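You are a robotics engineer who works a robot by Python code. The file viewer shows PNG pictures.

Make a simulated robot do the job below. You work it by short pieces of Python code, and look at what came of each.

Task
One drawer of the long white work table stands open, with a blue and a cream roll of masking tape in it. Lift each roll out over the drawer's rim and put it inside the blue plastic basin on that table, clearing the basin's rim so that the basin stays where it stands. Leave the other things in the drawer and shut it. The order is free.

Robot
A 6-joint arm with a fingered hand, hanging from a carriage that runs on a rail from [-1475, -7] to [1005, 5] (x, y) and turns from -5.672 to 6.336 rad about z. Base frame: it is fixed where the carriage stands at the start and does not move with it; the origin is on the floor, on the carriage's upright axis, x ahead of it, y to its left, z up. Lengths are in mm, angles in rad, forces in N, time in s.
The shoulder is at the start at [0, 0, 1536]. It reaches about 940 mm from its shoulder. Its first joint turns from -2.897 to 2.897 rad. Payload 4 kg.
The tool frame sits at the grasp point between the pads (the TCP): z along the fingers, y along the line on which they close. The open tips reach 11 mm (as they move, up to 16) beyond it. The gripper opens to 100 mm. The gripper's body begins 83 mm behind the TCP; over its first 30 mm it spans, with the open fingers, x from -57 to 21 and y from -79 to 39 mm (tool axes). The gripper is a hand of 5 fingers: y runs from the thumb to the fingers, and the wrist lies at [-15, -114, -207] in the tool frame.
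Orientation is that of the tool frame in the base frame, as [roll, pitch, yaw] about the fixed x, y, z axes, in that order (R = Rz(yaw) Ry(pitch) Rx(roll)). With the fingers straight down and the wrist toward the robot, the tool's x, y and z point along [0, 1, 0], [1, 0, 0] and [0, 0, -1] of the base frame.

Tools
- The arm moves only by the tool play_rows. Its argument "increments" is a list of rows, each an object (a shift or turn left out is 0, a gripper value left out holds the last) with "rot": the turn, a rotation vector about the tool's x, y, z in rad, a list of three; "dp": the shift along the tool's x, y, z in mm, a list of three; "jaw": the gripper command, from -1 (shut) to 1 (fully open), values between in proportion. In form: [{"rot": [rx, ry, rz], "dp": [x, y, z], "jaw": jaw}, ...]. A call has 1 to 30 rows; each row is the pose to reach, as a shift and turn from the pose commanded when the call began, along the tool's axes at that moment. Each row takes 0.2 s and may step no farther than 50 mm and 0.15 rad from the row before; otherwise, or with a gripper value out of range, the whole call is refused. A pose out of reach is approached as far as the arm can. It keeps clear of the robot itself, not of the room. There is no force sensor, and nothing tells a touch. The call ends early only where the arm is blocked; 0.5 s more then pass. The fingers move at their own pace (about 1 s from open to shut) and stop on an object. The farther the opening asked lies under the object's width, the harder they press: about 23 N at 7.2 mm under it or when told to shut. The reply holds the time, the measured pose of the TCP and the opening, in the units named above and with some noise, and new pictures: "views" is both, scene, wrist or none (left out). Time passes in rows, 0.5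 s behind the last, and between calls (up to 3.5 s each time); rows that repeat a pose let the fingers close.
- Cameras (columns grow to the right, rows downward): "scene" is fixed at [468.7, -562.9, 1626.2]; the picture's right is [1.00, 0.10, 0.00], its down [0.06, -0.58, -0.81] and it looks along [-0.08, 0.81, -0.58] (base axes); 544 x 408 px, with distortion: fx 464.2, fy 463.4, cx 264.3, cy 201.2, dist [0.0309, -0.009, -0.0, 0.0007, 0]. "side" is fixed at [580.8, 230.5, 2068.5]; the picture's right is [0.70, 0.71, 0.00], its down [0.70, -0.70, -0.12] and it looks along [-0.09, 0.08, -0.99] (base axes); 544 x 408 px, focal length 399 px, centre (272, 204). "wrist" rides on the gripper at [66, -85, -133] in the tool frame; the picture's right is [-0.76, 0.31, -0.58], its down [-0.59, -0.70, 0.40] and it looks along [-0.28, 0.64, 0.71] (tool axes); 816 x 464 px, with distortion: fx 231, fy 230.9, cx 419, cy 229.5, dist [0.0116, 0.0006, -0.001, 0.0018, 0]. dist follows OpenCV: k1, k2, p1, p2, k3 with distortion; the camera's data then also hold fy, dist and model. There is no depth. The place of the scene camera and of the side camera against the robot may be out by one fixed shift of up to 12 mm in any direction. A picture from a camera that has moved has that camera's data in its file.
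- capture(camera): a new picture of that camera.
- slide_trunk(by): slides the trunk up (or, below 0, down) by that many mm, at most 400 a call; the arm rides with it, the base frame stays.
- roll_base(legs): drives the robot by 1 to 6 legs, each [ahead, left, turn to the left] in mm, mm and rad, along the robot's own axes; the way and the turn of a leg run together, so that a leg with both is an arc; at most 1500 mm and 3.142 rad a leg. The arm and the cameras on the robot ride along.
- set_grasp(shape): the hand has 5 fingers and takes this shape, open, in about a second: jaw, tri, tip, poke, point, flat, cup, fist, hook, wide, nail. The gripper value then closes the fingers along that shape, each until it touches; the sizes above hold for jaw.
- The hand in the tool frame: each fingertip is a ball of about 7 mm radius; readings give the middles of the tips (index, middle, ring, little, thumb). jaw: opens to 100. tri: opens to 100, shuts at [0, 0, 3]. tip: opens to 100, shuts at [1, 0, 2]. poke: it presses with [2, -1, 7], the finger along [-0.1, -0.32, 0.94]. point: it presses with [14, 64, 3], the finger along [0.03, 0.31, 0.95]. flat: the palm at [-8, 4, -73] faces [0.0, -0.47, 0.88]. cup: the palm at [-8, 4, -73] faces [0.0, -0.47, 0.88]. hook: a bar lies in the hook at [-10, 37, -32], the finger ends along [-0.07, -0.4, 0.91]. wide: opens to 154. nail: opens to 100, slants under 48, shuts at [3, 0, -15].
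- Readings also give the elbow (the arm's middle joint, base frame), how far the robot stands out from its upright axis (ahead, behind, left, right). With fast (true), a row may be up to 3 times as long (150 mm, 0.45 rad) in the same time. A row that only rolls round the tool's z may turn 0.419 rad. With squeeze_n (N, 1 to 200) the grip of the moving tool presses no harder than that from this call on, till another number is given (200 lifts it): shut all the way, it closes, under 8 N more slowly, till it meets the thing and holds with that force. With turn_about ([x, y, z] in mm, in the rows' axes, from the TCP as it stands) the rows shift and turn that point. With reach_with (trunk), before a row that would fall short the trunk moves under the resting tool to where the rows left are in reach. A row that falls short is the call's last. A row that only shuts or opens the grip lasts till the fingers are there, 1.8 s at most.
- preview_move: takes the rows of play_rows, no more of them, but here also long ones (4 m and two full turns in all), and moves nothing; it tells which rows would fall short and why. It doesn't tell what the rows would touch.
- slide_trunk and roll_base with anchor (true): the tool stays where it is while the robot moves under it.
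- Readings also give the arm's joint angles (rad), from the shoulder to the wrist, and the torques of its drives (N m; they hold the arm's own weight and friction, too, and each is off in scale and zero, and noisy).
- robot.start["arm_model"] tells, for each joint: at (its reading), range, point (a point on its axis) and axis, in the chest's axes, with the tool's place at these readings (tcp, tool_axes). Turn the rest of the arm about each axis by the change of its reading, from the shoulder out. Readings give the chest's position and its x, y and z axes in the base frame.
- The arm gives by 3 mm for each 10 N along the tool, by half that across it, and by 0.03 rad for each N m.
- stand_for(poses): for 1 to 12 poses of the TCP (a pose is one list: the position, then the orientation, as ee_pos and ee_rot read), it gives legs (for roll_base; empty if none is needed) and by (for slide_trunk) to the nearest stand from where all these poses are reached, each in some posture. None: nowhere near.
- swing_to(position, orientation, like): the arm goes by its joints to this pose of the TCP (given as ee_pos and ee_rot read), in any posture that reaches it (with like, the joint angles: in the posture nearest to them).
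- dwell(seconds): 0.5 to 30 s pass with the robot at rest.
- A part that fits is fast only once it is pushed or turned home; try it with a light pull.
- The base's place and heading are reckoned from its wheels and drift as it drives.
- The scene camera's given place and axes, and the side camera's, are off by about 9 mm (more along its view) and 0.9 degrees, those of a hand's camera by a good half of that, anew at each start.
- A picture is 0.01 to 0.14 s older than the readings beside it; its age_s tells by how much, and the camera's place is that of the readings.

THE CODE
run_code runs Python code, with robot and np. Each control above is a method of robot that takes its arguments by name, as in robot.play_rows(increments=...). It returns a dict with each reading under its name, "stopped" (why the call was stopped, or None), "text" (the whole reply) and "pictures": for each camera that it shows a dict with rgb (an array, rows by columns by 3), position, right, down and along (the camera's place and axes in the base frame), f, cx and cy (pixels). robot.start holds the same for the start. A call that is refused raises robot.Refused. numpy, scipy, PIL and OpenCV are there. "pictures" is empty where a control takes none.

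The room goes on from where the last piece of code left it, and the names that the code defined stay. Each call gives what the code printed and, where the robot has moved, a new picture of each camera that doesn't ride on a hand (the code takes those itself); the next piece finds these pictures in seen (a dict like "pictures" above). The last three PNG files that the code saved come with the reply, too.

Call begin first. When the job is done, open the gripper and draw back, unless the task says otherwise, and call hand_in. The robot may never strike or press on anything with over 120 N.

Request:
begin()

```text
The code runs in /workdir/runs/start0.
time: 0.0
ee_pos: [583.6, 315.2, 1188.5]
ee_rot: [3.14, 0.001, 1.572]
finger_gap: 99.9
shape: jaw
fingertips: [[6.0, 55.3, -0.2], [-10.9, 57.8, 3.5], [-27.7, 57.2, 0.0], [-43.0, 52.9, -20.9], [-0.4, -57.9, 3.5]]
joint angles: [-0.709, 0.834, 0.0, 1.192, 1.417, -1.164, -0.805]
joint torques: [1.37, 22.2, 1.63, 6.22, -1.53, 0.59, -0.25]
elbow: [226.8, 193.1, 1313.3]
trunk travel left (down, up): [-489.0, 111.0]
robot x, y, heading: [2.4, -1.7, -0.0]
stands out: [654.0, 100.0, 415.0, 100.0]
chest position: [1.0, -0.5, 1536.0]
chest axes: [[1.0, 0.0, 0.0], [0.0, 1.0, 0.0], [0.0, 0.0, 1.0]]
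at 0 s; pictures: scene, side
```

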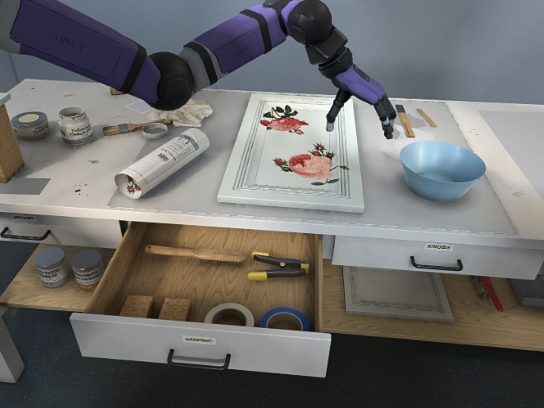

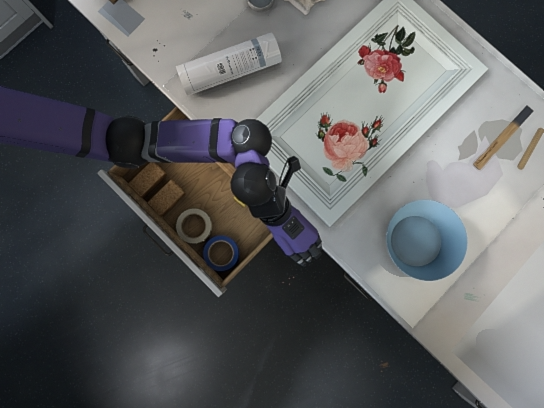

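```python
import numpy as np, cv2, json
from PIL import Image
s=robot.start
for k,v in s.items():
    if k=='pictures':
        for n,p in v.items(): print(n,{a:b for a,b in p.items() if a!='rgb'})
    else: print(k,v)
def save(p,name,scale=2,crop=None):
    im=Image.fromarray(np.asarray(p['rgb']).astype(np.uint8))
    if crop: im=im.crop(crop)
    im=im.resize((int(im.width*scale),int(im.height*scale)),Image.BICUBIC)
    im.save(name)
r=robot.capture(camera='wrist')
print({a:b for a,b in r['pictures']['wrist'].items() if a!='rgb'})
save(r['pictures']['wrist'],'w.png',1.7)
save(s['pictures']['scene'],'sc.png',2.6)
save(s['pictures']['side'],'sd.png',2.6)
```

```text
stopped None
text time: 0.0
ee_pos: [583.6, 315.2, 1188.5]
ee_rot: [3.14, 0.001, 1.572]
finger_gap: 99.9
shape: jaw
fingertips: [[6.0, 55.3, -0.2], [-10.9, 57.8, 3.5], [-27.7, 57.2, 0.0], [-43.0, 52.9, -20.9], [-0.4, -57.9, 3.5]]
joint angles: [-0.709, 0.834, 0.0, 1.192, 1.417, -1.164, -0.805]
joint torques: [1.37, 22.2, 1.63, 6.22, -1.53, 0.59, -0.25]
elbow: [226.8, 193.1, 1313.3]
trunk travel left (down, up): [-489.0, 111.0]
robot x, y, heading: [2.4, -1.7, -0.0]
stands out: [654.0, 100.0, 415.0, 100.0]
chest position: [1.0, -0.5, 1536.0]
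chest axes: [[1.0, 0.0, 0.0], [0.0, 1.0, 0.0], [0.0, 0.0, 1.0]]
time 0.0
ee_pos [583.6, 315.2, 1188.5]
ee_rot [3.14, 0.001, 1.572]
finger_gap 99.9
shape jaw
fingertips [[6.0, 55.3, -0.2], [-10.9, 57.8, 3.5], [-27.7, 57.2, 0.0], [-43.0, 52.9, -20.9], [-0.4, -57.9, 3.5]]
joint angles [-0.709, 0.834, 0.0, 1.192, 1.417, -1.164, -0.805]
joint torques [1.37, 22.2, 1.63, 6.22, -1.53, 0.59, -0.25]
elbow [226.8, 193.1, 1313.3]
trunk travel left (down, up) [-489.0, 111.0]
robot x, y, heading [2.4, -1.7, -0.0]
stands out [654.0, 100.0, 415.0, 100.0]
chest position [1.0, -0.5, 1536.0]
chest axes [[1.0, 0.0, 0.0], [0.0, 1.0, 0.0], [0.0, 0.0, 1.0]]
scene {'position': array([ 468.7, -562.9, 1626.2]), 'right': array([0.9952, 0.0982, 0.    ]), 'down': array([ 0.057 , -0.5774, -0.8145]), 'along': array([-0.08  ,  0.8106, -0.5802]), 'f': 464.2, 'cx': 264.3, 'cy': 201.2, 'fy': 463.4, 'dist': array([ 0.0309, -0.009 , -0.    ,  0.0007,  0.    ]), 'model': 'radial', 'age_s': 0.043}
wrist {'position': array([ 496.3,  383. , 1322. ]), 'right': array([ 0.3077, -0.7576,  0.5756]), 'down': array([-0.7026, -0.5889, -0.3995]), 'along': array([ 0.6416, -0.2815, -0.7135]), 'f': 231.0, 'cx': 419.0, 'cy': 229.5, 'fy': 230.9, 'dist': array([ 0.0116,  0.0006, -0.001 ,  0.0018,  0.    ]), 'model': 'radial', 'age_s': 0.028}
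side {'position': array([ 580.8,  230.5, 2068.5]), 'right': array([0.7043, 0.7099, 0.    ]), 'down': array([ 0.7047, -0.6991, -0.1206]), 'along': array([-0.0856,  0.0849, -0.9927]), 'f': 399.1, 'cx': 272.0, 'cy': 204.0, 'age_s': 0.048}
arm_model {'at': [-0.70895, 0.83357, 0.0, 1.19154, 1.41791, -1.16413, -0.80407], 'range': [[-2.86234, 2.86234], [-1.15192, 2.16421], [0.0, 0.0], [0.03491, 2.56563], [-1.46608, 1.46608], [-2.00713, 2.00713], [-3.00197, 3.00197]], 'point': [[0.0, 0.0, 102.8], [0.0, 0.0, 0.0], [62.6, 53.7, -74.8], [227.7, 195.3, -221.7], [410.5, 352.1, -145.8], [468.9, 300.5, -140.6], [511.0, 300.5, -196.5]], 'axis': [[0.0, 0.0, -1.0], [0.651, -0.759, 0.0], [0.0, 0.0, 0.0], [0.651, -0.759, 0.0], [0.3331, 0.2857, -0.8985], [-0.575, -0.6937, -0.4338], [0.6016, 0.0009, -0.7988]], 'slides': [False, False, False, False, False, False, False], 'tcp': [583.0, 315.7, -347.6], 'tool_axes': [[-0.0004, 1.0, 0.0008], [1.0, 0.0004, -0.0003], [-0.0003, 0.0008, -1.0]]}
{'position': array([ 496.3,  383. , 1322. ]), 'right': array([ 0.3077, -0.7576,  0.5756]), 'down': array([-0.7026, -0.5889, -0.3995]), 'along': array([ 0.6416, -0.2815, -0.7135]), 'f': 231.0, 'cx': 419.0, 'cy': 229.5, 'fy': 230.9, 'dist': array([ 0.0116,  0.0006, -0.001 ,  0.0018,  0.    ]), 'model': 'radial', 'age_s': 0.028}
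at 0 s; pictures: w.png, sc.png, sd.png
```

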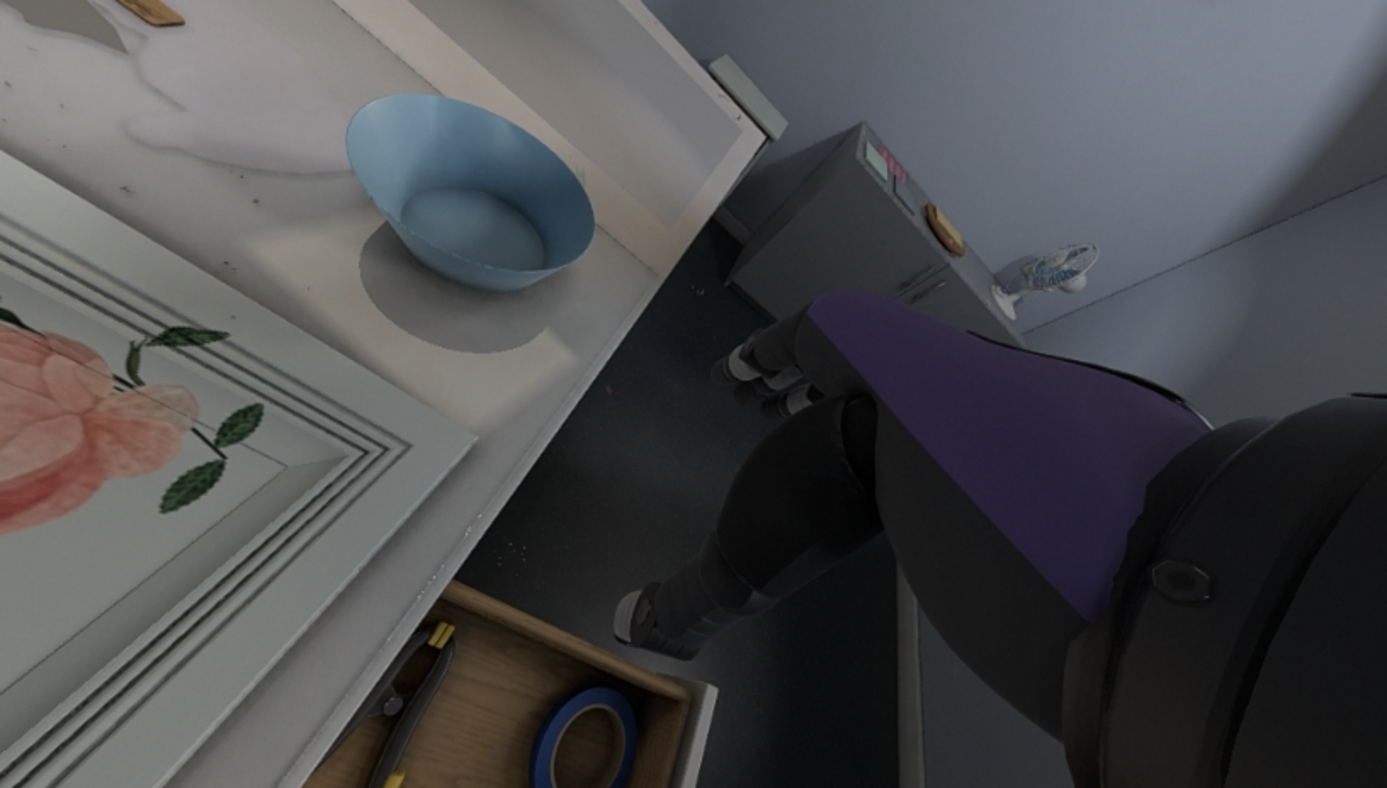

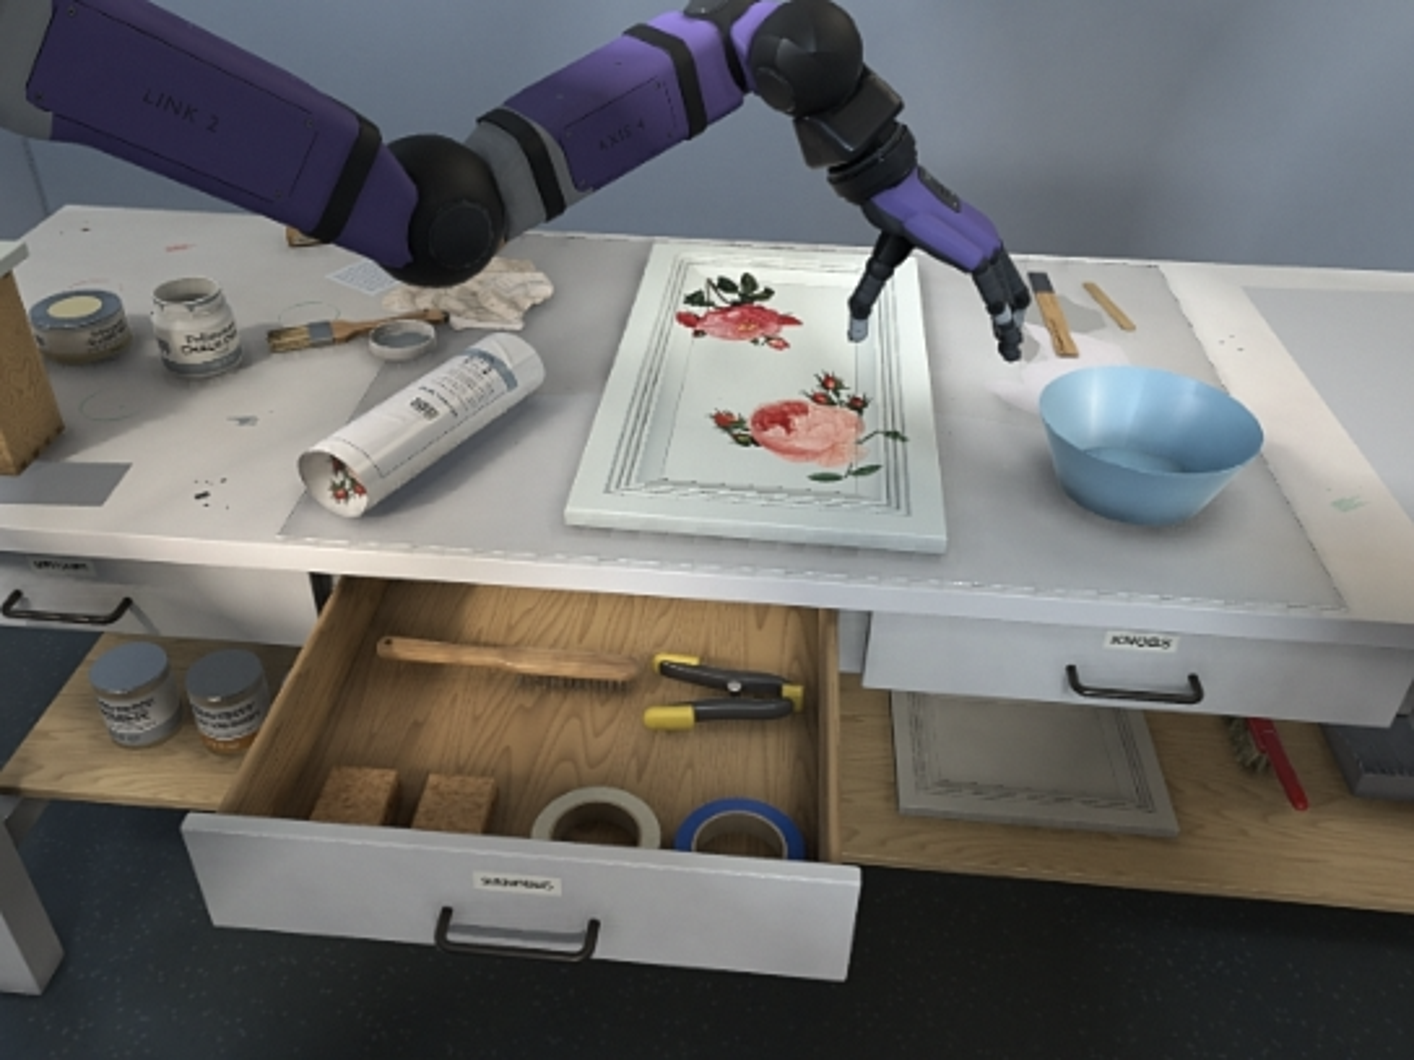

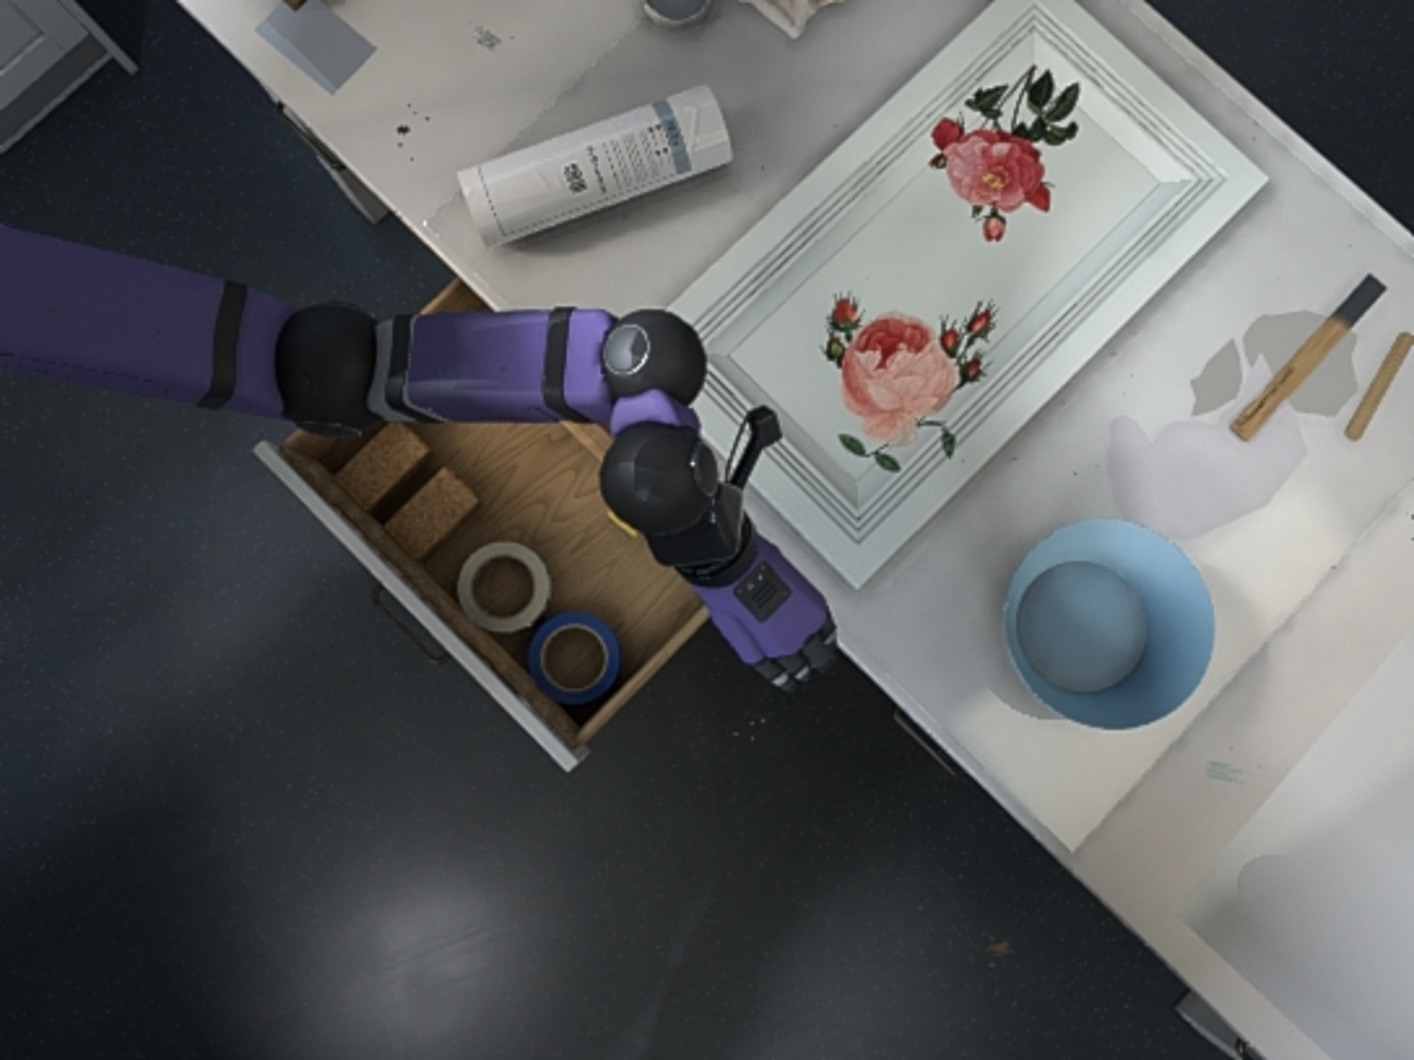

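```python
from scipy.spatial.transform import Rotation as Ro
from scipy.optimize import least_squares
np.set_printoptions(precision=1,suppress=True,linewidth=160)
def KD(p):
    K=np.array([[p['f'],0,p['cx']],[0,p.get('fy',p['f']),p['cy']],[0,0,1.]])
    D=np.array(p.get('dist',np.zeros(5)),float)
    return K,D
def ray(p,uv):
    K,D=KD(p)
    x=cv2.undistortPoints(np.array([[uv]],float),K,D)[0,0]
    d=x[0]*np.array(p['right'])+x[1]*np.array(p['down'])+np.array(p['along'])
    return np.array(p['position'],float),d/np.linalg.norm(d)
def proj(p,P):
    K,D=KD(p)
    P=np.atleast_2d(np.array(P,float))-np.array(p['position'])
    Q=P@np.array([p['right'],p['down'],p['along']]).T
    return cv2.projectPoints(Q.reshape(-1,1,3),np.zeros(3),np.zeros(3),K,D)[0][:,0]
def onz(p,uv,z):
    o,d=ray(p,uv); return o+d*(z-o[2])/d[2]
def tri(obs):
    A=np.zeros((3,3));b=np.zeros(3)
    rs=[ray(p,uv) for p,uv in obs]
    for o,d in rs:
        M=np.eye(3)-np.outer(d,d);A+=M;b+=M@o
    X=np.linalg.solve(A,b)
    return X,[round(float(np.linalg.norm(np.cross(X-o,d))),1) for o,d in rs]
def U(u,v,s,c=(0,0)): return ((u+.5)/s-.5+c[0],(v+.5)/s-.5+c[1])
SC0=s['pictures']['scene'];SD0=s['pictures']['side'];W0=r['pictures']['wrist']
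F={'dr_front_R':((860,870),(570,771),(717,687)),
'dr_front_L':((182,824),(254,447),None),
'panel_FR':((946,537),(858,587),(477,437)),
'panel_BR':((915,256),(1270,179),None),
'blue':((740,835),(574,657),(585,750)),
'cream':((596,823),(503,587),None),
'basin':((1151,421),(1109,624),None),
'handleL':((440,945),(376,595),None),
'handleR':((590,957),(437,661),None),
'cloth corner':((1349,610),(1074,852),(660,277)),
}
for k,(a,b,c) in F.items():
    obs=[(SC0,U(*a,2.6)),(SD0,U(*b,2.6))]
    print(k,*tri(obs),end=' | ')
    if c: print(*tri(obs+[(W0,U(*c,1.7))]),*tri([obs[0],(W0,U(*c,1.7))]),end='')
    print()
```

```text
dr_front_R [550.5  34.  888.2] [11.4, 11.4] | [550.5  42.6 868.8] [11.8, 17.1, 9.3] [545.   52.9 866.9] [3.8, 3.8]
dr_front_L [ 28.2  25.5 889.5] [10.8, 10.8] | 
panel_FR [633.2 401.4 937.4] [9.0, 9.0] | [632.8 411.7 927.9] [7.1, 14.0, 8.6] [628.6 419.7 925.5] [1.6, 1.6]
panel_BR [ 638.2 1065.2  945.8] [9.5, 9.5] | 
blue [456.6 117.5 817.4] [11.0, 11.0] | [455.3 130.6 793.3] [12.2, 18.9, 12.1] [450.1 142.1 789.4] [5.3, 5.3]
cream [335.3 114.4 821.5] [12.1, 12.1] | 
basin [841.5 549.7 992.9] [6.8, 6.8] | 
handleL [230.5  -4.4 805.8] [12.0, 12.0] | 
handleR [345.5  -4.7 807.8] [8.3, 8.3] | 
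cloth corner [1001.8  367.   906.2] [8.4, 8.4] | [1004.6  373.   898.2] [7.2, 11.1, 4.6] [998.7 376.6 898.7] [0.7, 0.7]
at 0 s; pictures: none, as the robot has not moved
```

```python
last=r
def Rm(e): return Ro.from_euler('xyz',e).as_matrix()
def Eu(R): return Ro.from_matrix(R).as_euler('xyz')
def Rdown(a):
    # tool z down, tool y at azimuth a (deg)
    a=np.radians(a); y=np.array([np.cos(a),np.sin(a),0]); z=np.array([0,0,-1.]); return np.array([np.cross(y,z),y,z]).T
def show(r):
    for k in ['stopped','time','ee_pos','ee_rot','finger_gap','fingertips','joint angles','joint torques','elbow','robot x, y, heading','chest position']:
        if k in r: print(' ',k,r[k],end=';')
    print()
state=dict(robot.start)
def upd(r):
    global state
    if 'ee_pos' in r: state=r
    return r
print(r.keys())
for sh in ['tip','tri']:
    q=upd(robot.set_grasp(shape=sh)); print(sh); show(q)
    q=upd(robot.play_rows(increments=[{'jaw':-0.3}]*3,views='both')); show(q)
    a=Image.fromarray(q['pictures']['scene']['rgb']).crop((290,30,430,170)).resize((700,700),Image.BICUBIC)
    b=Image.fromarray(q['pictures']['wrist']['rgb']).crop((330,130,630,430)).resize((700,700),Image.BICUBIC)
    Image.fromarray(np.hstack([np.array(a),np.array(b)])).save(sh+'.png')
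print(q['text'])
```

```text
dict_keys(['stopped', 'text', 'taken', 'pictures'])
tip
  stopped None;  time 0.9;  ee_pos [583.6, 315.2, 1188.4];  ee_rot [3.14, 0.001, 1.572];  finger_gap 99.7;  fingertips [[0.9, 55.1, 0.0], [-8.7, -9.6, -30.1], [-23.6, -15.0, -35.2], [-34.6, -14.4, -41.6], [-0.4, -57.9, 3.5]];  joint angles [-0.709, 0.834, 0.0, 1.192, 1.419, -1.164, -0.805];  joint torques [1.45, 22.45, 1.82, 6.04, -1.58, 0.61, -0.26];  elbow [226.8, 193.1, 1313.3];  robot x, y, heading [2.4, -1.7, -0.0];  chest position [1.0, -0.5, 1536.0];
  stopped None;  time 3.1;  ee_pos [583.6, 315.2, 1188.4];  ee_rot [3.14, 0.001, 1.572];  finger_gap 25.8;  fingertips [[-0.5, 24.0, 3.9], [-9.1, -12.3, -32.8], [-24.2, -17.1, -40.1], [-33.2, -16.5, -49.0], [0.0, -25.2, 3.0]];  joint angles [-0.709, 0.834, 0.0, 1.192, 1.417, -1.164, -0.805];  joint torques [1.71, 21.97, 1.92, 5.83, -1.48, 0.54, -0.25];  elbow [226.8, 193.1, 1313.3];  robot x, y, heading [2.4, -1.7, -0.0];  chest position [1.0, -0.5, 1536.0];
tri
  stopped None;  time 5.3;  ee_pos [583.6, 315.2, 1188.4];  ee_rot [3.14, 0.001, 1.572];  finger_gap 97.8;  fingertips [[8.3, 54.8, 0.3], [-9.5, 51.5, 4.6], [-24.2, -17.1, -40.1], [-33.2, -16.5, -49.0], [-0.3, -57.0, 3.3]];  joint angles [-0.709, 0.834, 0.0, 1.192, 1.417, -1.164, -0.805];  joint torques [1.37, 22.05, 1.61, 5.69, -1.48, 0.65, -0.24];  elbow [226.8, 193.1, 1313.3];  robot x, y, heading [2.4, -1.7, -0.0];  chest position [1.0, -0.5, 1536.0];
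  stopped None;  time 7.5;  ee_pos [583.6, 315.2, 1188.4];  ee_rot [3.14, 0.001, 1.572];  finger_gap 36.0;  fingertips [[8.1, 23.9, 3.8], [-8.9, 24.5, 4.5], [-24.2, -17.1, -40.1], [-33.2, -16.5, -49.0], [-0.1, -24.6, 2.8]];  joint angles [-0.709, 0.834, 0.0, 1.192, 1.417, -1.164, -0.805];  joint torques [1.69, 21.9, 1.82, 6.18, -1.52, 0.55, -0.22];  elbow [226.8, 193.1, 1313.3];  robot x, y, heading [2.4, -1.7, -0.0];  chest position [1.0, -0.5, 1536.0];
time: 7.5
ee_pos: [583.6, 315.2, 1188.4]
ee_rot: [3.14, 0.001, 1.572]
finger_gap: 36.0
shape: tri
fingertips: [[8.1, 23.9, 3.8], [-8.9, 24.5, 4.5], [-24.2, -17.1, -40.1], [-33.2, -16.5, -49.0], [-0.1, -24.6, 2.8]]
joint angles: [-0.709, 0.834, 0.0, 1.192, 1.417, -1.164, -0.805]
joint torques: [1.69, 21.9, 1.82, 6.18, -1.52, 0.55, -0.22]
elbow: [226.8, 193.1, 1313.3]
joints allow a turn about the tool's z of: [0.0, -0.349]
trunk travel left (down, up): [-489.0, 111.0]
robot x, y, heading: [2.4, -1.7, -0.0]
stands out: [641.0, 100.0, 415.0, 100.0]
chest position: [1.0, -0.5, 1536.0]
chest axes: [[1.0, 0.0, 0.0], [0.0, 1.0, 0.0], [0.0, 0.0, 1.0]]
at 7 s; pictures: scene, side, tip.png, tri.png
```

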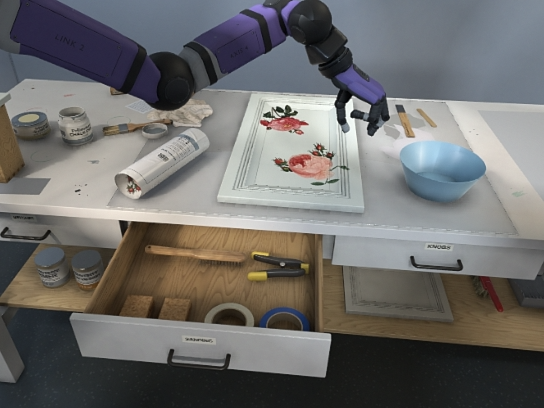

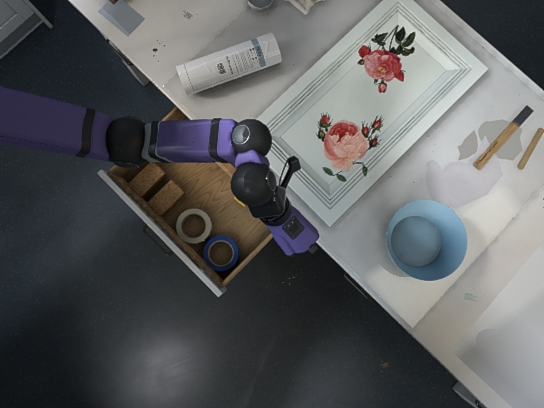

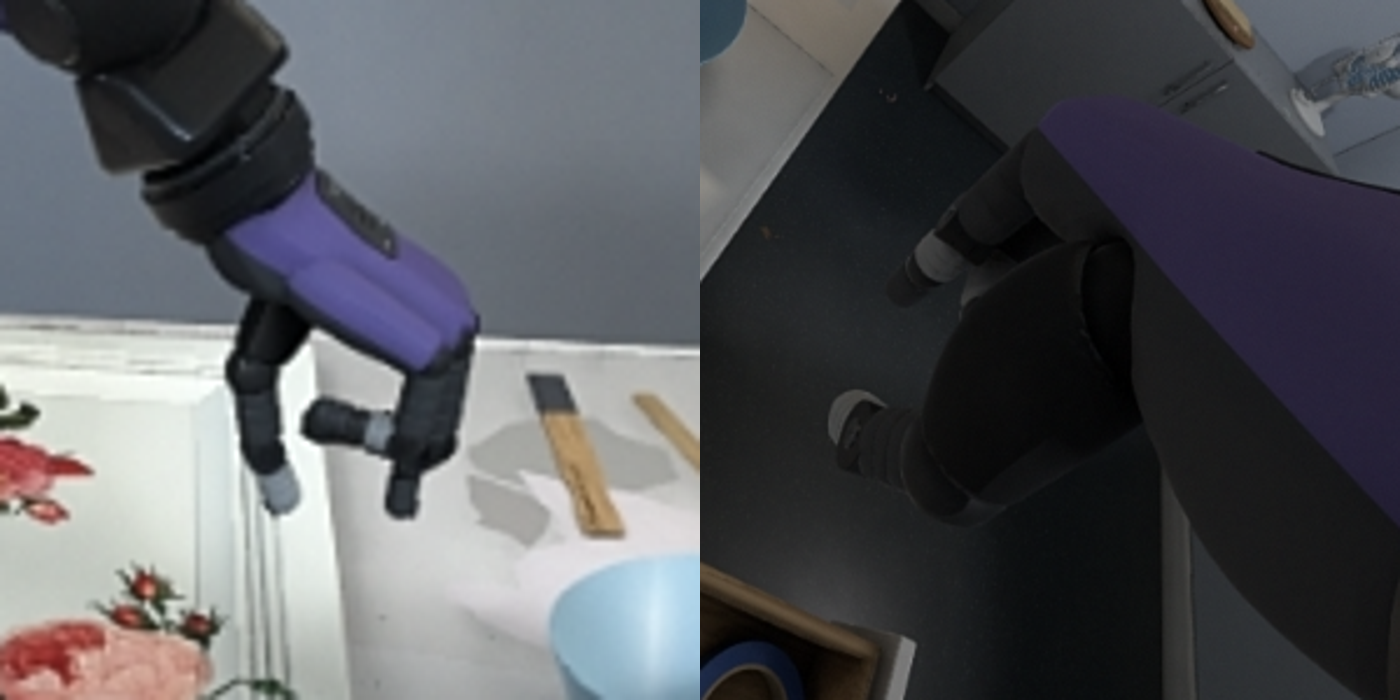

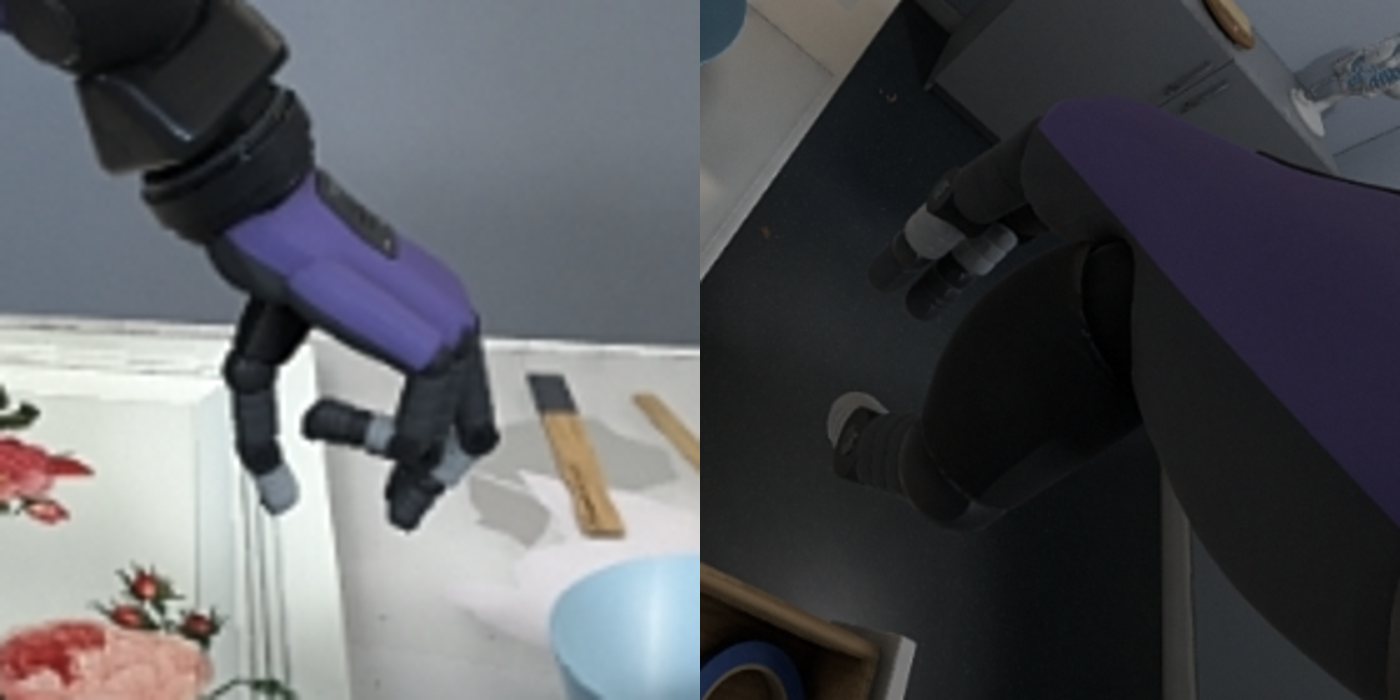

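```python
AM=robot.start['arm_model']
AT=np.array(AM['at']);RG=np.array(AM['range']);PT=np.array(AM['point']);AX=np.array(AM['axis'],float)
T0p=np.array(AM['tcp']);T0R=np.array(AM['tool_axes']).T
IDX=[0,1,3,4,5,6]
def fk(q,chest=(0,0,1536),hd=0,pts=False):
    R=Ro.from_euler('z',hd).as_matrix();t=np.array(chest,float);P=[]
    for i in range(7):
        P.append(R@PT[i]+t)
        if i==2: continue
        Ri=Ro.from_rotvec(AX[i]/np.linalg.norm(AX[i])*(q[i]-AT[i])).as_matrix()
        t=t+R@(PT[i]-Ri@PT[i]);R=R@Ri
    if pts: return R@T0p+t,R@T0R,np.array(P)
    return R@T0p+t,R@T0R
def ik(p,R,q0,chest,hd=0):
    def f(x):
        q=np.zeros(7);q[IDX]=x
        a,B=fk(q,chest,hd)
        return np.r_[(a-p)/100,Ro.from_matrix(B@R.T).as_rotvec()*3]
    lo=RG[IDX,0];hi=RG[IDX,1]
    o=least_squares(f,np.clip(np.array(q0)[IDX],lo+1e-3,hi-1e-3),bounds=(lo,hi),max_nfev=60)
    q=np.zeros(7);q[IDX]=o.x
    return q,np.linalg.norm(o.fun)*100,np.min(np.minimum(o.x-lo,hi-o.x))
np.set_printoptions(precision=2)
print(fk(AT,pts=True))
q0=np.array([-0.3,0.9,0,1.2,0.5,-1.0,-0.3])
for chest in [(0,0,1536),(0,0,1400),(150,0,1536),(300,0,1536),(400,0,1450)]:
  print(chest)
  for nm,p in [('grasp',(440,185,790)),('above',(440,185,1060)),('basin',(860,600,930)),('basinup',(860,600,1060))]:
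    out=[]
    for a in [0,30,60,90,120,150]:
        q,e,m=ik(np.array(p),Rdown(a),q0,chest)
        out.append(f'{a}:'+(f'{m:.2f}' if e<2 else ' -- '))
    print('  ',nm,*out)
```

```text
(array([ 583. ,  315.7, 1188.4]), array([[-0.,  1., -0.],
       [ 1.,  0.,  0.],
       [ 0., -0., -1.]]), array([[   0. ,    0. , 1638.8],
       [   0. ,    0. , 1536. ],
       [  62.6,   53.7, 1461.2],
       [ 227.7,  195.3, 1314.3],
       [ 410.5,  352.1, 1390.2],
       [ 468.9,  300.5, 1395.4],
       [ 511. ,  300.5, 1339.5]]))
(0, 0, 1536)
   grasp 0:0.91 30:0.94 60:0.64 90: --  120: --  150: -- 
   above 0:0.00 30:0.49 60: --  90: --  120: --  150: -- 
   basin 0: --  30: --  60: --  90: --  120: --  150: -- 
   basinup 0: --  30: --  60: --  90: --  120: --  150: -- 
(0, 0, 1400)
   grasp 0:0.85 30:0.99 60:0.48 90:0.13 120:0.11 150: -- 
   above 0: --  30:0.21 60: --  90: --  120: --  150: -- 
   basin 0: --  30: --  60: --  90: --  120: --  150: -- 
   basinup 0: --  30: --  60: --  90: --  120: --  150: -- 
(150, 0, 1536)
   grasp 0:0.82 30:0.91 60:0.85 90:0.47 120:0.36 150: -- 
   above 0: --  30:0.26 60: --  90: --  120: --  150: -- 
   basin 0: --  30: --  60: --  90: --  120: --  150: -- 
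   basinup 0: --  30: --  60: --  90: --  120: --  150: -- 
(300, 0, 1536)
   grasp 0:0.31 30:0.68 60:0.67 90:0.49 120:0.20 150:0.05
   above 0: --  30: --  60: --  90: --  120: --  150: -- 
   basin 0: --  30: --  60: --  90: --  120: --  150: -- 
   basinup 0: --  30: --  60: --  90: --  120: --  150: -- 
(400, 0, 1450)
   grasp 0: --  30: --  60:0.01 90:0.34 120: --  150: -- 
   above 0: --  30: --  60: --  90: --  120: --  150: -- 
   basin 0: --  30: --  60: --  90: --  120: --  150: -- 
   basinup 0: --  30:0.67 60:0.77 90: --  120: --  150: --
at 7 s; pictures: none, as the robot has not moved
```

```python
import time
def fkf(x):
    R=np.eye(3);t=np.zeros(3);Jw=[];Jp=[]
    for k,i in enumerate(IDX):
        a=AXn[i];Jw.append(R@a);Jp.append(R@PT[i]+t)
        th=x[k]-AT[i];Kx=KX[i]
        Ri=np.eye(3)+np.sin(th)*Kx+(1-np.cos(th))*Kx@Kx
        t=t+R@(PT[i]-Ri@PT[i]);R=R@Ri
    p=R@T0p+t;Jw=np.array(Jw);Jp=np.array(Jp)
    return p,R@T0R,np.vstack([np.cross(Jw,p-Jp).T/300,Jw.T]),Jp
AXn=[a/max(np.linalg.norm(a),1e-9) for a in AX]
KX=[np.array([[0,-a[2],a[1]],[a[2],0,-a[0]],[-a[1],a[0],0]]) for a in AXn]
LO=RG[IDX,0];HI=RG[IDX,1]
def ikf(p,R,x0,chest=(0,0,0),it=40):
    x=np.array(x0,float);p=np.array(p,float)-chest
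    for _ in range(it):
        a,B,J,_P=fkf(x)
        e=np.r_[(p-a)/300,cv2.Rodrigues(R@B.T)[0][:,0]]
        if np.linalg.norm(e)<1e-3: break
        d=J.T@np.linalg.solve(J@J.T+1e-3*np.eye(6),e)
        d*=min(1,0.5/np.abs(d).max())
        x=np.clip(x+d,LO,HI)
    return x,np.linalg.norm(e)*300,np.min(np.minimum(x-LO,HI-x))
seeds=[np.array([0,0.9,1.2,a,b,c]) for a,b,c in [(0,-1.2,0),(1,-1.2,-1),(-1,-1.2,1)]]
def best(p,R,chest=(0,0,0)):
    res=[]
    for sd in seeds:
        sd=sd.copy();sd[0]=-np.arctan2(p[1]-chest[1],p[0]-chest[0])
        x,e,m=ikf(p,R,sd,chest)
        if e<2: res.append((m,x))
    return max(res,key=lambda t:t[0]) if res else None
t=time.time()
for rel in [-40,-20,0,20,40,60,90]:
    print('rel azimuth',rel,' cols radius',list(range(200,801,75)))
    for dz in [-200,-300,-400,-500,-600,-700,-800]:
        o=[]
        for rad in range(200,801,75):
            b=best(np.array([rad,0,dz]),Rdown(rel))
            o.append(f'{b[0]:.2f}' if b else ' -- ')
        print('  ',dz,*o)
print(time.time()-t)
```

```text
rel azimuth -40  cols radius [200, 275, 350, 425, 500, 575, 650, 725, 800]
   -200  --   --   --   --   --   --   --  0.02  -- 
   -300  --   --   --   --   --   --   --  0.21  -- 
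   -400  --   --   --   --  0.03  --  0.08 0.51  -- 
   -500  --   --   --   --   --  0.20 0.49  --   -- 
   -600  --   --  0.15 0.30 0.45 0.62 0.49  --   -- 
   -700 0.14 0.44 0.58 0.67 0.77 0.37  --   --   -- 
   -800 0.55 0.71 0.81 0.55  --   --   --   --   -- 
rel azimuth -20  cols radius [200, 275, 350, 425, 500, 575, 650, 725, 800]
   -200  --   --   --   --   --   --  0.12 0.07 0.34
   -300  --   --   --   --  0.06 0.16  --  0.41 0.31
   -400  --   --  0.10 0.26 0.29  --  0.39 0.81  -- 
   -500 0.07  --   --  0.15 0.40 0.66 0.88 0.64  -- 
   -600 0.04 0.53 0.65 0.83 0.92 1.01 0.79  --   -- 
   -700 0.54 0.71 0.89 1.06 1.09 0.70  --   --   -- 
   -800 0.71 0.86 1.02 0.76  --   --   --   --   -- 
rel azimuth 0  cols radius [200, 275, 350, 425, 500, 575, 650, 725, 800]
   -200  --   --   --   --   --  0.02 0.20 0.41 0.62
   -300  --   --   --  0.05 0.14 0.26 0.40 0.59 0.53
   -400  --   --  0.10 0.30 0.44 0.40 0.64 0.82  -- 
   -500  --  0.20 0.34 0.51 0.73 0.80 0.91 0.72  -- 
   -600 0.40 0.50 0.63 0.79 1.01 1.10 0.84  --   -- 
   -700 0.51 0.68 0.87 1.06 1.12 0.75  --   --   -- 
   -800 0.69 0.84 1.03 0.80  --   --   --   --   -- 
rel azimuth 20  cols radius [200, 275, 350, 425, 500, 575, 650, 725, 800]
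   -200  --   --   --   --   --   --  0.13 0.16  -- 
   -300  --   --   --   --  0.04 0.15  --  0.46  -- 
   -400  --   --  0.14 0.21 0.22  --  0.40 0.81  -- 
   -500  --   --   --  0.06 0.34 0.61 0.85 0.47  -- 
   -600  --  0.46 0.63 0.75 0.85 0.96 0.68  --   -- 
   -700 0.46 0.76 0.92 0.99 1.03 0.58  --   --   -- 
   -800 0.72 0.91 0.96 0.68  --   --   --   --   -- 
rel azimuth 40  cols radius [200, 275, 350, 425, 500, 575, 650, 725, 800]
   -200  --   --   --   --   --   --   --  0.22  -- 
   -300  --   --   --   --   --   --   --  0.37  -- 
   -400  --   --   --   --  0.01  --  0.17 0.29  -- 
   -500  --   --   --   --   --  0.24 0.54  --   -- 
   -600  --   --  0.11 0.28 0.45 0.63  --   --   -- 
   -700 0.15 0.40 0.54 0.65 0.76  --   --   --   -- 
   -800 0.55 0.69 0.78 0.17  --   --   --   --   -- 
rel azimuth 60  cols radius [200, 275, 350, 425, 500, 575, 650, 725, 800]
   -200  --   --   --   --   --   --   --   --   -- 
   -300  --   --   --   --   --   --   --   --   -- 
   -400  --   --   --   --   --   --  0.15  --   -- 
   -500  --   --   --   --   --  0.08  --   --   -- 
   -600  --   --   --   --  0.21 0.41  --   --   -- 
   -700  --  0.12 0.27 0.43 0.30  --   --   --   -- 
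   -800 0.45 0.55 0.46  --   --   --   --   --   -- 
rel azimuth 90  cols radius [200, 275, 350, 425, 500, 575, 650, 725, 800]
   -200  --   --   --   --   --   --   --   --   -- 
   -300  --   --   --   --   --   --   --   --   -- 
   -400  --   --   --   --   --   --   --   --   -- 
   -500  --   --   --   --   --   --   --   --   -- 
   -600  --   --   --   --  0.17  --   --   --   -- 
   -700  --   --  0.09 0.15  --   --   --   --   -- 
   -800 0.40 0.43  --   --   --   --   --   --   -- 
11.408092975616455
at 7 s; pictures: none, as the robot has not moved
```

```python
q=upd(robot.roll_base(legs=[[715,0,0],[0,0,1.571]]));show(q);print(q['text'])
```

```text
stopped None;  time 15.3;  ee_pos [406.1, 584.7, 1188.8];  ee_rot [-3.141, 0.001, -3.136];  finger_gap 36.0;  fingertips [[8.1, 23.9, 3.8], [-8.9, 24.5, 4.5], [-24.2, -17.1, -40.1], [-33.2, -16.5, -49.0], [-0.1, -24.6, 2.8]];  joint angles [-0.709, 0.834, 0.0, 1.192, 1.419, -1.164, -0.805];  joint torques [2.2, 21.41, 1.62, 5.93, -1.59, 0.45, -0.2];  elbow [529.1, 228.8, 1310.8];  robot x, y, heading [728.0, 3.7, 1.577];  chest position [726.1, 3.1, 1536.3];
time: 15.3
ee_pos: [406.1, 584.7, 1188.8]
ee_rot: [-3.141, 0.001, -3.136]
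finger_gap: 36.0
shape: tri
fingertips: [[8.1, 23.9, 3.8], [-8.9, 24.5, 4.5], [-24.2, -17.1, -40.1], [-33.2, -16.5, -49.0], [-0.1, -24.6, 2.8]]
joint angles: [-0.709, 0.834, 0.0, 1.192, 1.419, -1.164, -0.805]
joint torques: [2.2, 21.41, 1.62, 5.93, -1.59, 0.45, -0.2]
elbow: [529.1, 228.8, 1310.8]
trunk travel left (down, up): [-489.0, 111.0]
robot x, y, heading: [728.0, 3.7, 1.577]
stands out: [641.0, 100.0, 415.0, 100.0]
chest position: [726.1, 3.1, 1536.3]
chest axes: [[-0.0049, 1.0, 0.0], [-1.0, -0.0049, 0.0], [0.0, 0.0, 1.0]]
at 15 s; pictures: scene, side
```

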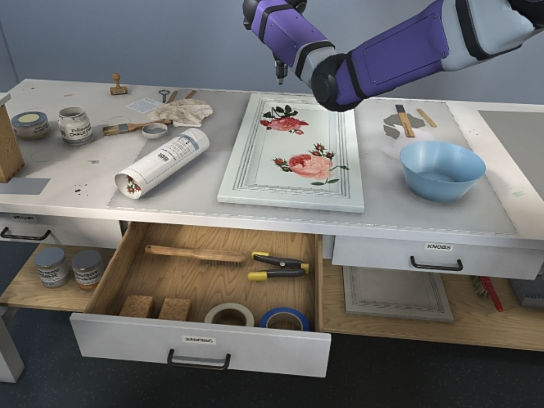

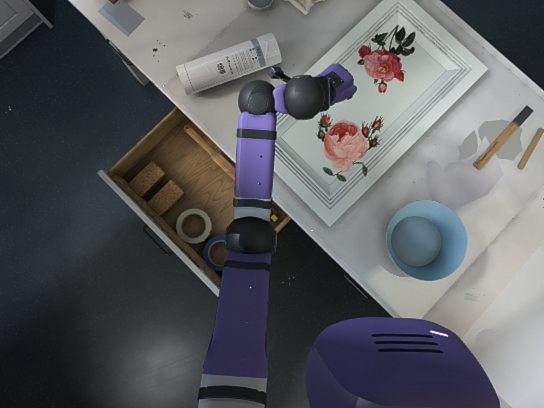

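```python
def cur(): return np.array(state['ee_pos'],float),Rm(state['ee_rot'])
def mkrows(wps,step=30,rstep=0.1,jaw=None,start=None):
    p0,R0=start if start is not None else cur()
    rows=[];poses=[];pp,RR=p0,R0
    for p,R in wps:
        p=np.array(p,float)
        rv=Ro.from_matrix(RR.T@R).as_rotvec()
        n=max(1,int(np.ceil(max(np.linalg.norm(p-pp)/step,np.linalg.norm(rv)/rstep))))
        for i in range(1,n+1):
            pi=pp+(p-pp)*i/n;Ri=RR@Ro.from_rotvec(rv*i/n).as_matrix()
            row={'dp':[float(v) for v in R0.T@(pi-p0)],'rot':[float(v) for v in Ro.from_matrix(R0.T@Ri).as_rotvec()]}
            if jaw is not None: row['jaw']=jaw
            rows.append(row);poses.append((pi,Ri))
        pp,RR=p,R
    return rows,poses
def check(poses,verbose=False):
    ch=np.array(state['chest position']);H=np.array(state['chest axes']).T
    x=np.array(state['joint angles'])[IDX];worst=9;we=0;ez=9e9;mj=0
    for p,R in poses:
        x2,e,m=ikf(H.T@(p-ch),H.T@R,x);mj=max(mj,np.abs(x2-x).max());x=x2
        P=fkf(x)[3]@H.T+ch
        worst=min(worst,m);we=max(we,e);ez=min(ez,P[2][2])
        if verbose: print(p,x,round(e,1),round(m,2),P[2])
    return dict(margin=round(worst,2),err=round(we,1),elbowz=round(ez),maxjump=round(mj,2),q=x)
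def go(wps,step=30,rstep=0.1,jaw=None,views='none',quiet=False,**kw):
    rows,poses=mkrows(wps,step,rstep,jaw)
    c=check(poses)
    if not quiet: print('plan',len(rows),c)
    assert c['err']<3 and len(rows)<=30,(c,len(rows))
    if views!='none': kw['views']=views
    q=upd(robot.play_rows(increments=rows,**kw))
    if not quiet or q['stopped']: show(q)
    return q
WV={}
def wcap(name,scale=1.7,gamma=0.7):
    p=robot.capture(camera='wrist')['pictures']['wrist'];p['state']=state;WV[name]=p
    im=(255*(np.asarray(p['rgb'])/255.)**gamma).astype(np.uint8)
    save({'rgb':im},name+'.png',scale);return p
for wps in [[((420,500,1120),Rdown(150)),((380,330,1060),Rdown(140))]]:
    print(check(mkrows(wps)[1],True))
```

```text
[ 407.36  577.   1182.55] [-0.7   0.79  1.27  1.37 -1.21 -0.85] 0.0 0.09 [ 538.86  223.11 1300.34]
[ 408.63  569.3  1176.29] [-0.69  0.73  1.34  1.31 -1.27 -0.89] 0.0 0.16 [ 549.67  216.06 1285.98]
[ 409.89  561.6  1170.04] [-0.67  0.68  1.41  1.21 -1.33 -0.89] 0.1 0.26 [ 561.77  208.4  1271.74]
[ 411.15  553.9  1163.78] [-0.65  0.62  1.48  1.04 -1.39 -0.82] 0.3 0.43 [ 576.74  199.27 1256.38]
[ 412.42  546.2  1157.53] [-0.58  0.53  1.58  0.55 -1.45 -0.46] 0.2 0.56 [ 604.68  186.56 1235.06]
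[ 413.68  538.5  1151.27] [-0.37  0.54  1.56 -0.84 -1.41  0.68] 0.3 0.6 [ 644.31  211.88 1238.2 ]
[ 414.95  530.8  1145.02] [-0.33  0.57  1.52 -1.11 -1.35  0.83] 0.0 0.36 [ 650.41  222.04 1243.93]
[ 416.21  523.1  1138.76] [-0.3   0.58  1.49 -1.25 -1.29  0.86] 0.1 0.22 [ 654.96  226.88 1246.47]
[ 417.47  515.4  1132.51] [-0.28  0.59  1.47 -1.34 -1.23  0.85] 0.0 0.13 [ 658.83  230.05 1248.01]
[ 418.74  507.7  1126.25] [-0.27  0.59  1.44 -1.41 -1.18  0.83] 0.0 0.05 [ 662.16  232.73 1249.38]
[ 420.  500. 1120.] [-0.25  0.6   1.41 -1.47 -1.13  0.79] 2.6 0.0 [ 664.94  235.34 1250.88]
[ 414.29  475.71 1111.43] [-0.28  0.53  1.51 -1.47 -1.15  0.85] 4.8 0.0 [ 663.71  215.02 1235.73]
[ 408.57  451.43 1102.86] [-0.31  0.47  1.59 -1.47 -1.18  0.89] 1.2 0.0 [ 663.22  193.77 1221.92]
[ 402.86  427.14 1094.29] [-0.35  0.4   1.67 -1.44 -1.21  0.91] 0.0 0.03 [ 663.79  171.34 1209.26]
[ 397.14  402.86 1085.71] [-0.39  0.33  1.74 -1.37 -1.24  0.91] 0.1 0.09 [ 665.85  147.2  1197.56]
[ 391.43  378.57 1077.14] [-0.44  0.26  1.81 -1.26 -1.28  0.85] 0.1 0.21 [ 670.05  120.51 1186.71]
[ 385.71  354.29 1068.57] [-0.51  0.17  1.88 -1.05 -1.31  0.72] 0.0 0.42 [ 677.54   89.54 1176.7 ]
[ 380.  330. 1060.] [-0.61  0.07  1.94 -0.69 -1.33  0.47] 0.1 0.63 [ 689.25   55.   1168.76]
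{'margin': np.float64(0.0), 'err': np.float64(4.8), 'elbowz': 1169, 'maxjump': np.float64(1.39), 'q': array([-0.61,  0.07,  1.94, -0.69, -1.33,  0.47])}
at 15 s; pictures: none, as the robot has not moved
```

```python
q=upd(robot.slide_trunk(by=45,anchor=True));show(q)
for wps in [[((400,520,1090),Rdown(165)),((380,330,1040),Rdown(140))]]:
    print(check(mkrows(wps)[1],True))
```

```text
stopped None;  time 16.6;  ee_pos [406.0, 584.6, 1188.4];  ee_rot [-3.139, 0.001, -3.136];  finger_gap 36.0;  fingertips [[8.1, 23.9, 3.8], [-8.9, 24.5, 4.5], [-24.2, -17.1, -40.1], [-33.2, -16.5, -49.0], [-0.1, -24.6, 2.8]];  joint angles [-0.702, 0.744, 0.0, 1.185, 1.203, -1.143, -0.576];  joint torques [1.95, 20.96, 1.69, 6.23, -1.39, 0.75, -0.17];  elbow [546.3, 215.3, 1330.4];  robot x, y, heading [728.0, 3.7, 1.577];  chest position [724.5, 4.5, 1579.8];
[ 405.57  579.99 1181.37] [-0.69  0.69  1.26  1.11 -1.19 -0.59] 0.0 0.35 [ 554.88  209.47 1318.34]
[ 405.14  575.37 1174.34] [-0.66  0.64  1.32  0.97 -1.23 -0.55] 0.1 0.5 [ 568.25  202.17 1304.75]
[ 404.71  570.76 1167.31] [-0.63  0.59  1.38  0.77 -1.27 -0.47] 0.1 0.69 [ 583.46  194.96 1291.75]
[ 404.29  566.14 1160.29] [-0.59  0.54  1.43  0.5  -1.3  -0.31] 0.2 0.71 [ 600.89  188.86 1280.01]
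[ 403.86  561.53 1153.26] [-0.52  0.5   1.46  0.13 -1.31 -0.08] 0.3 0.7 [ 619.01  187.08 1272.1 ]
[ 403.43  556.91 1146.23] [-0.45  0.49  1.45 -0.24 -1.29  0.14] 0.1 0.71 [ 632.94  191.97 1270.59]
[ 403.   552.3 1139.2] [-0.4   0.5   1.42 -0.51 -1.25  0.28] 0.1 0.75 [ 641.53  199.44 1272.79]
[ 402.57  547.69 1132.17] [-0.36  0.52  1.38 -0.69 -1.21  0.34] 0.1 0.78 [ 647.07  206.85 1276.15]
[ 402.14  543.07 1125.14] [-0.33  0.54  1.33 -0.82 -1.16  0.36] 0.0 0.64 [ 650.97  213.87 1279.96]
[ 401.71  538.46 1118.11] [-0.31  0.56  1.28 -0.92 -1.12  0.35] 0.0 0.54 [ 653.82  220.73 1284.18]
[ 401.29  533.84 1111.09] [-0.29  0.58  1.22 -1.   -1.07  0.32] 0.0 0.46 [ 655.84  227.69 1288.92]
[ 400.86  529.23 1104.06] [-0.28  0.6   1.16 -1.07 -1.04  0.28] 0.0 0.4 [ 657.13  234.91 1294.3 ]
[ 400.43  524.61 1097.03] [-0.27  0.62  1.09 -1.12 -1.    0.22] 0.0 0.35 [ 657.72  242.53 1300.47]
[ 400.  520. 1090.] [-0.26  0.65  1.01 -1.16 -0.97  0.15] 0.0 0.3 [ 657.61  250.62 1307.6 ]
[ 397.14  492.86 1082.86] [-0.29  0.55  1.19 -1.16 -1.    0.25] 0.0 0.31 [ 660.05  219.72 1282.02]
[ 394.29  465.71 1075.71] [-0.32  0.45  1.33 -1.12 -1.04  0.31] 0.0 0.34 [ 662.98  188.44 1261.18]
[ 391.43  438.57 1068.57] [-0.36  0.35  1.46 -1.05 -1.07  0.35] 0.0 0.41 [ 666.88  156.4  1244.02]
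[ 388.57  411.43 1061.43] [-0.41  0.26  1.57 -0.94 -1.11  0.35] 0.1 0.52 [ 672.25  123.47 1230.15]
[ 385.71  384.29 1054.29] [-0.48  0.16  1.67 -0.78 -1.13  0.3 ] 0.1 0.69 [ 679.68   90.17 1219.53]
[ 382.86  357.14 1047.14] [-0.57  0.07  1.75 -0.55 -1.15  0.21] 0.1 0.82 [ 689.59   58.4  1212.35]
[ 380.  330. 1040.] [-0.69 -0.    1.81 -0.26 -1.15  0.1 ] 0.1 0.76 [ 701.49   31.95 1208.51]
{'margin': np.float64(0.3), 'err': np.float64(0.3), 'elbowz': 1209, 'maxjump': np.float64(0.37), 'q': array([-0.69, -0.  ,  1.81, -0.26, -1.15,  0.1 ])}
at 17 s; pictures: scene, side
```

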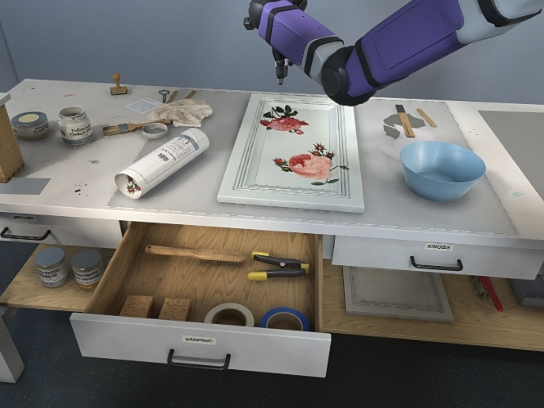

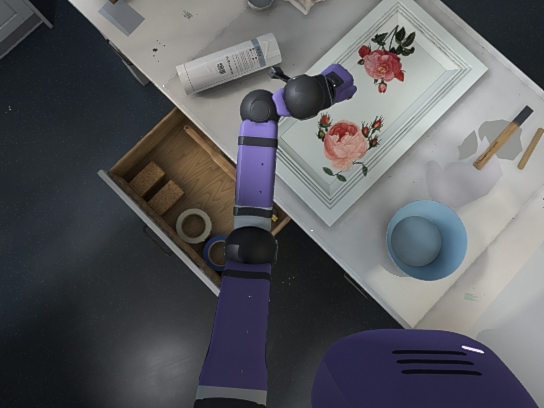

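```python
go([((400,520,1090),Rdown(165)),((380,330,1040),Rdown(140))]);wcap('a1')
go([((400,200,980),Rdown(145))]);wcap('a2')
go([((290,230,960),Rdown(145))]);wcap('a3')
```

```text
plan 21 {'margin': np.float64(0.3), 'err': np.float64(0.3), 'elbowz': 1209, 'maxjump': np.float64(0.37), 'q': array([-0.69, -0.  ,  1.81, -0.26, -1.15,  0.1 ])}
  stopped None;  time 21.3;  ee_pos [379.0, 331.3, 1040.1];  ee_rot [3.134, 0.002, -2.27];  finger_gap 36.0;  fingertips [[8.1, 23.9, 3.8], [-8.9, 24.5, 4.5], [-24.2, -17.1, -40.1], [-33.2, -16.5, -49.0], [-0.1, -24.6, 2.8]];  joint angles [-0.693, -0.005, 0.0, 1.805, -0.255, -1.143, 0.091];  joint torques [0.86, 9.04, 1.88, 7.56, -0.66, 0.69, -0.28];  elbow [702.1, 31.3, 1210.8];  robot x, y, heading [728.0, 3.7, 1.577];  chest position [724.5, 4.6, 1579.9];
plan 5 {'margin': np.float64(0.68), 'err': np.float64(0.0), 'elbowz': 1207, 'maxjump': np.float64(0.08), 'q': array([-1.02, -0.28,  1.88,  0.06, -0.96, -0.  ])}
  stopped None;  time 22.9;  ee_pos [401.6, 199.1, 979.1];  ee_rot [-3.141, 0.002, -2.187];  finger_gap 36.0;  fingertips [[8.1, 23.9, 3.8], [-8.9, 24.5, 4.5], [-24.2, -17.1, -40.1], [-33.2, -16.5, -49.0], [-0.1, -24.6, 2.8]];  joint angles [-1.012, -0.278, 0.0, 1.883, 0.065, -0.958, -0.002];  joint torques [1.95, 3.8, 1.16, 7.81, -0.93, 0.91, -0.19];  elbow [779.6, -29.5, 1210.2];  robot x, y, heading [728.0, 3.7, 1.577];  chest position [724.5, 4.4, 1579.8];
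plan 4 {'margin': np.float64(0.76), 'err': np.float64(0.0), 'elbowz': 1207, 'maxjump': np.float64(0.1), 'q': array([-1.12,  0.03,  1.53,  0.16, -0.91,  0.  ])}
  stopped None;  time 24.2;  ee_pos [289.7, 229.4, 962.3];  ee_rot [-3.14, 0.0, -2.177];  finger_gap 36.0;  fingertips [[8.1, 23.9, 3.8], [-8.9, 24.5, 4.5], [-24.2, -17.1, -40.1], [-33.2, -16.5, -49.0], [-0.1, -24.6, 2.8]];  joint angles [-1.117, 0.031, 0.0, 1.527, 0.155, -0.916, 0.005];  joint torques [1.85, 10.24, 1.97, 7.53, -0.99, 0.86, -0.15];  elbow [677.3, 24.4, 1210.3];  robot x, y, heading [728.0, 3.7, 1.577];  chest position [724.6, 4.4, 1579.8];
at 24 s; pictures: scene, side, a1.png, a2.png, a3.png
```

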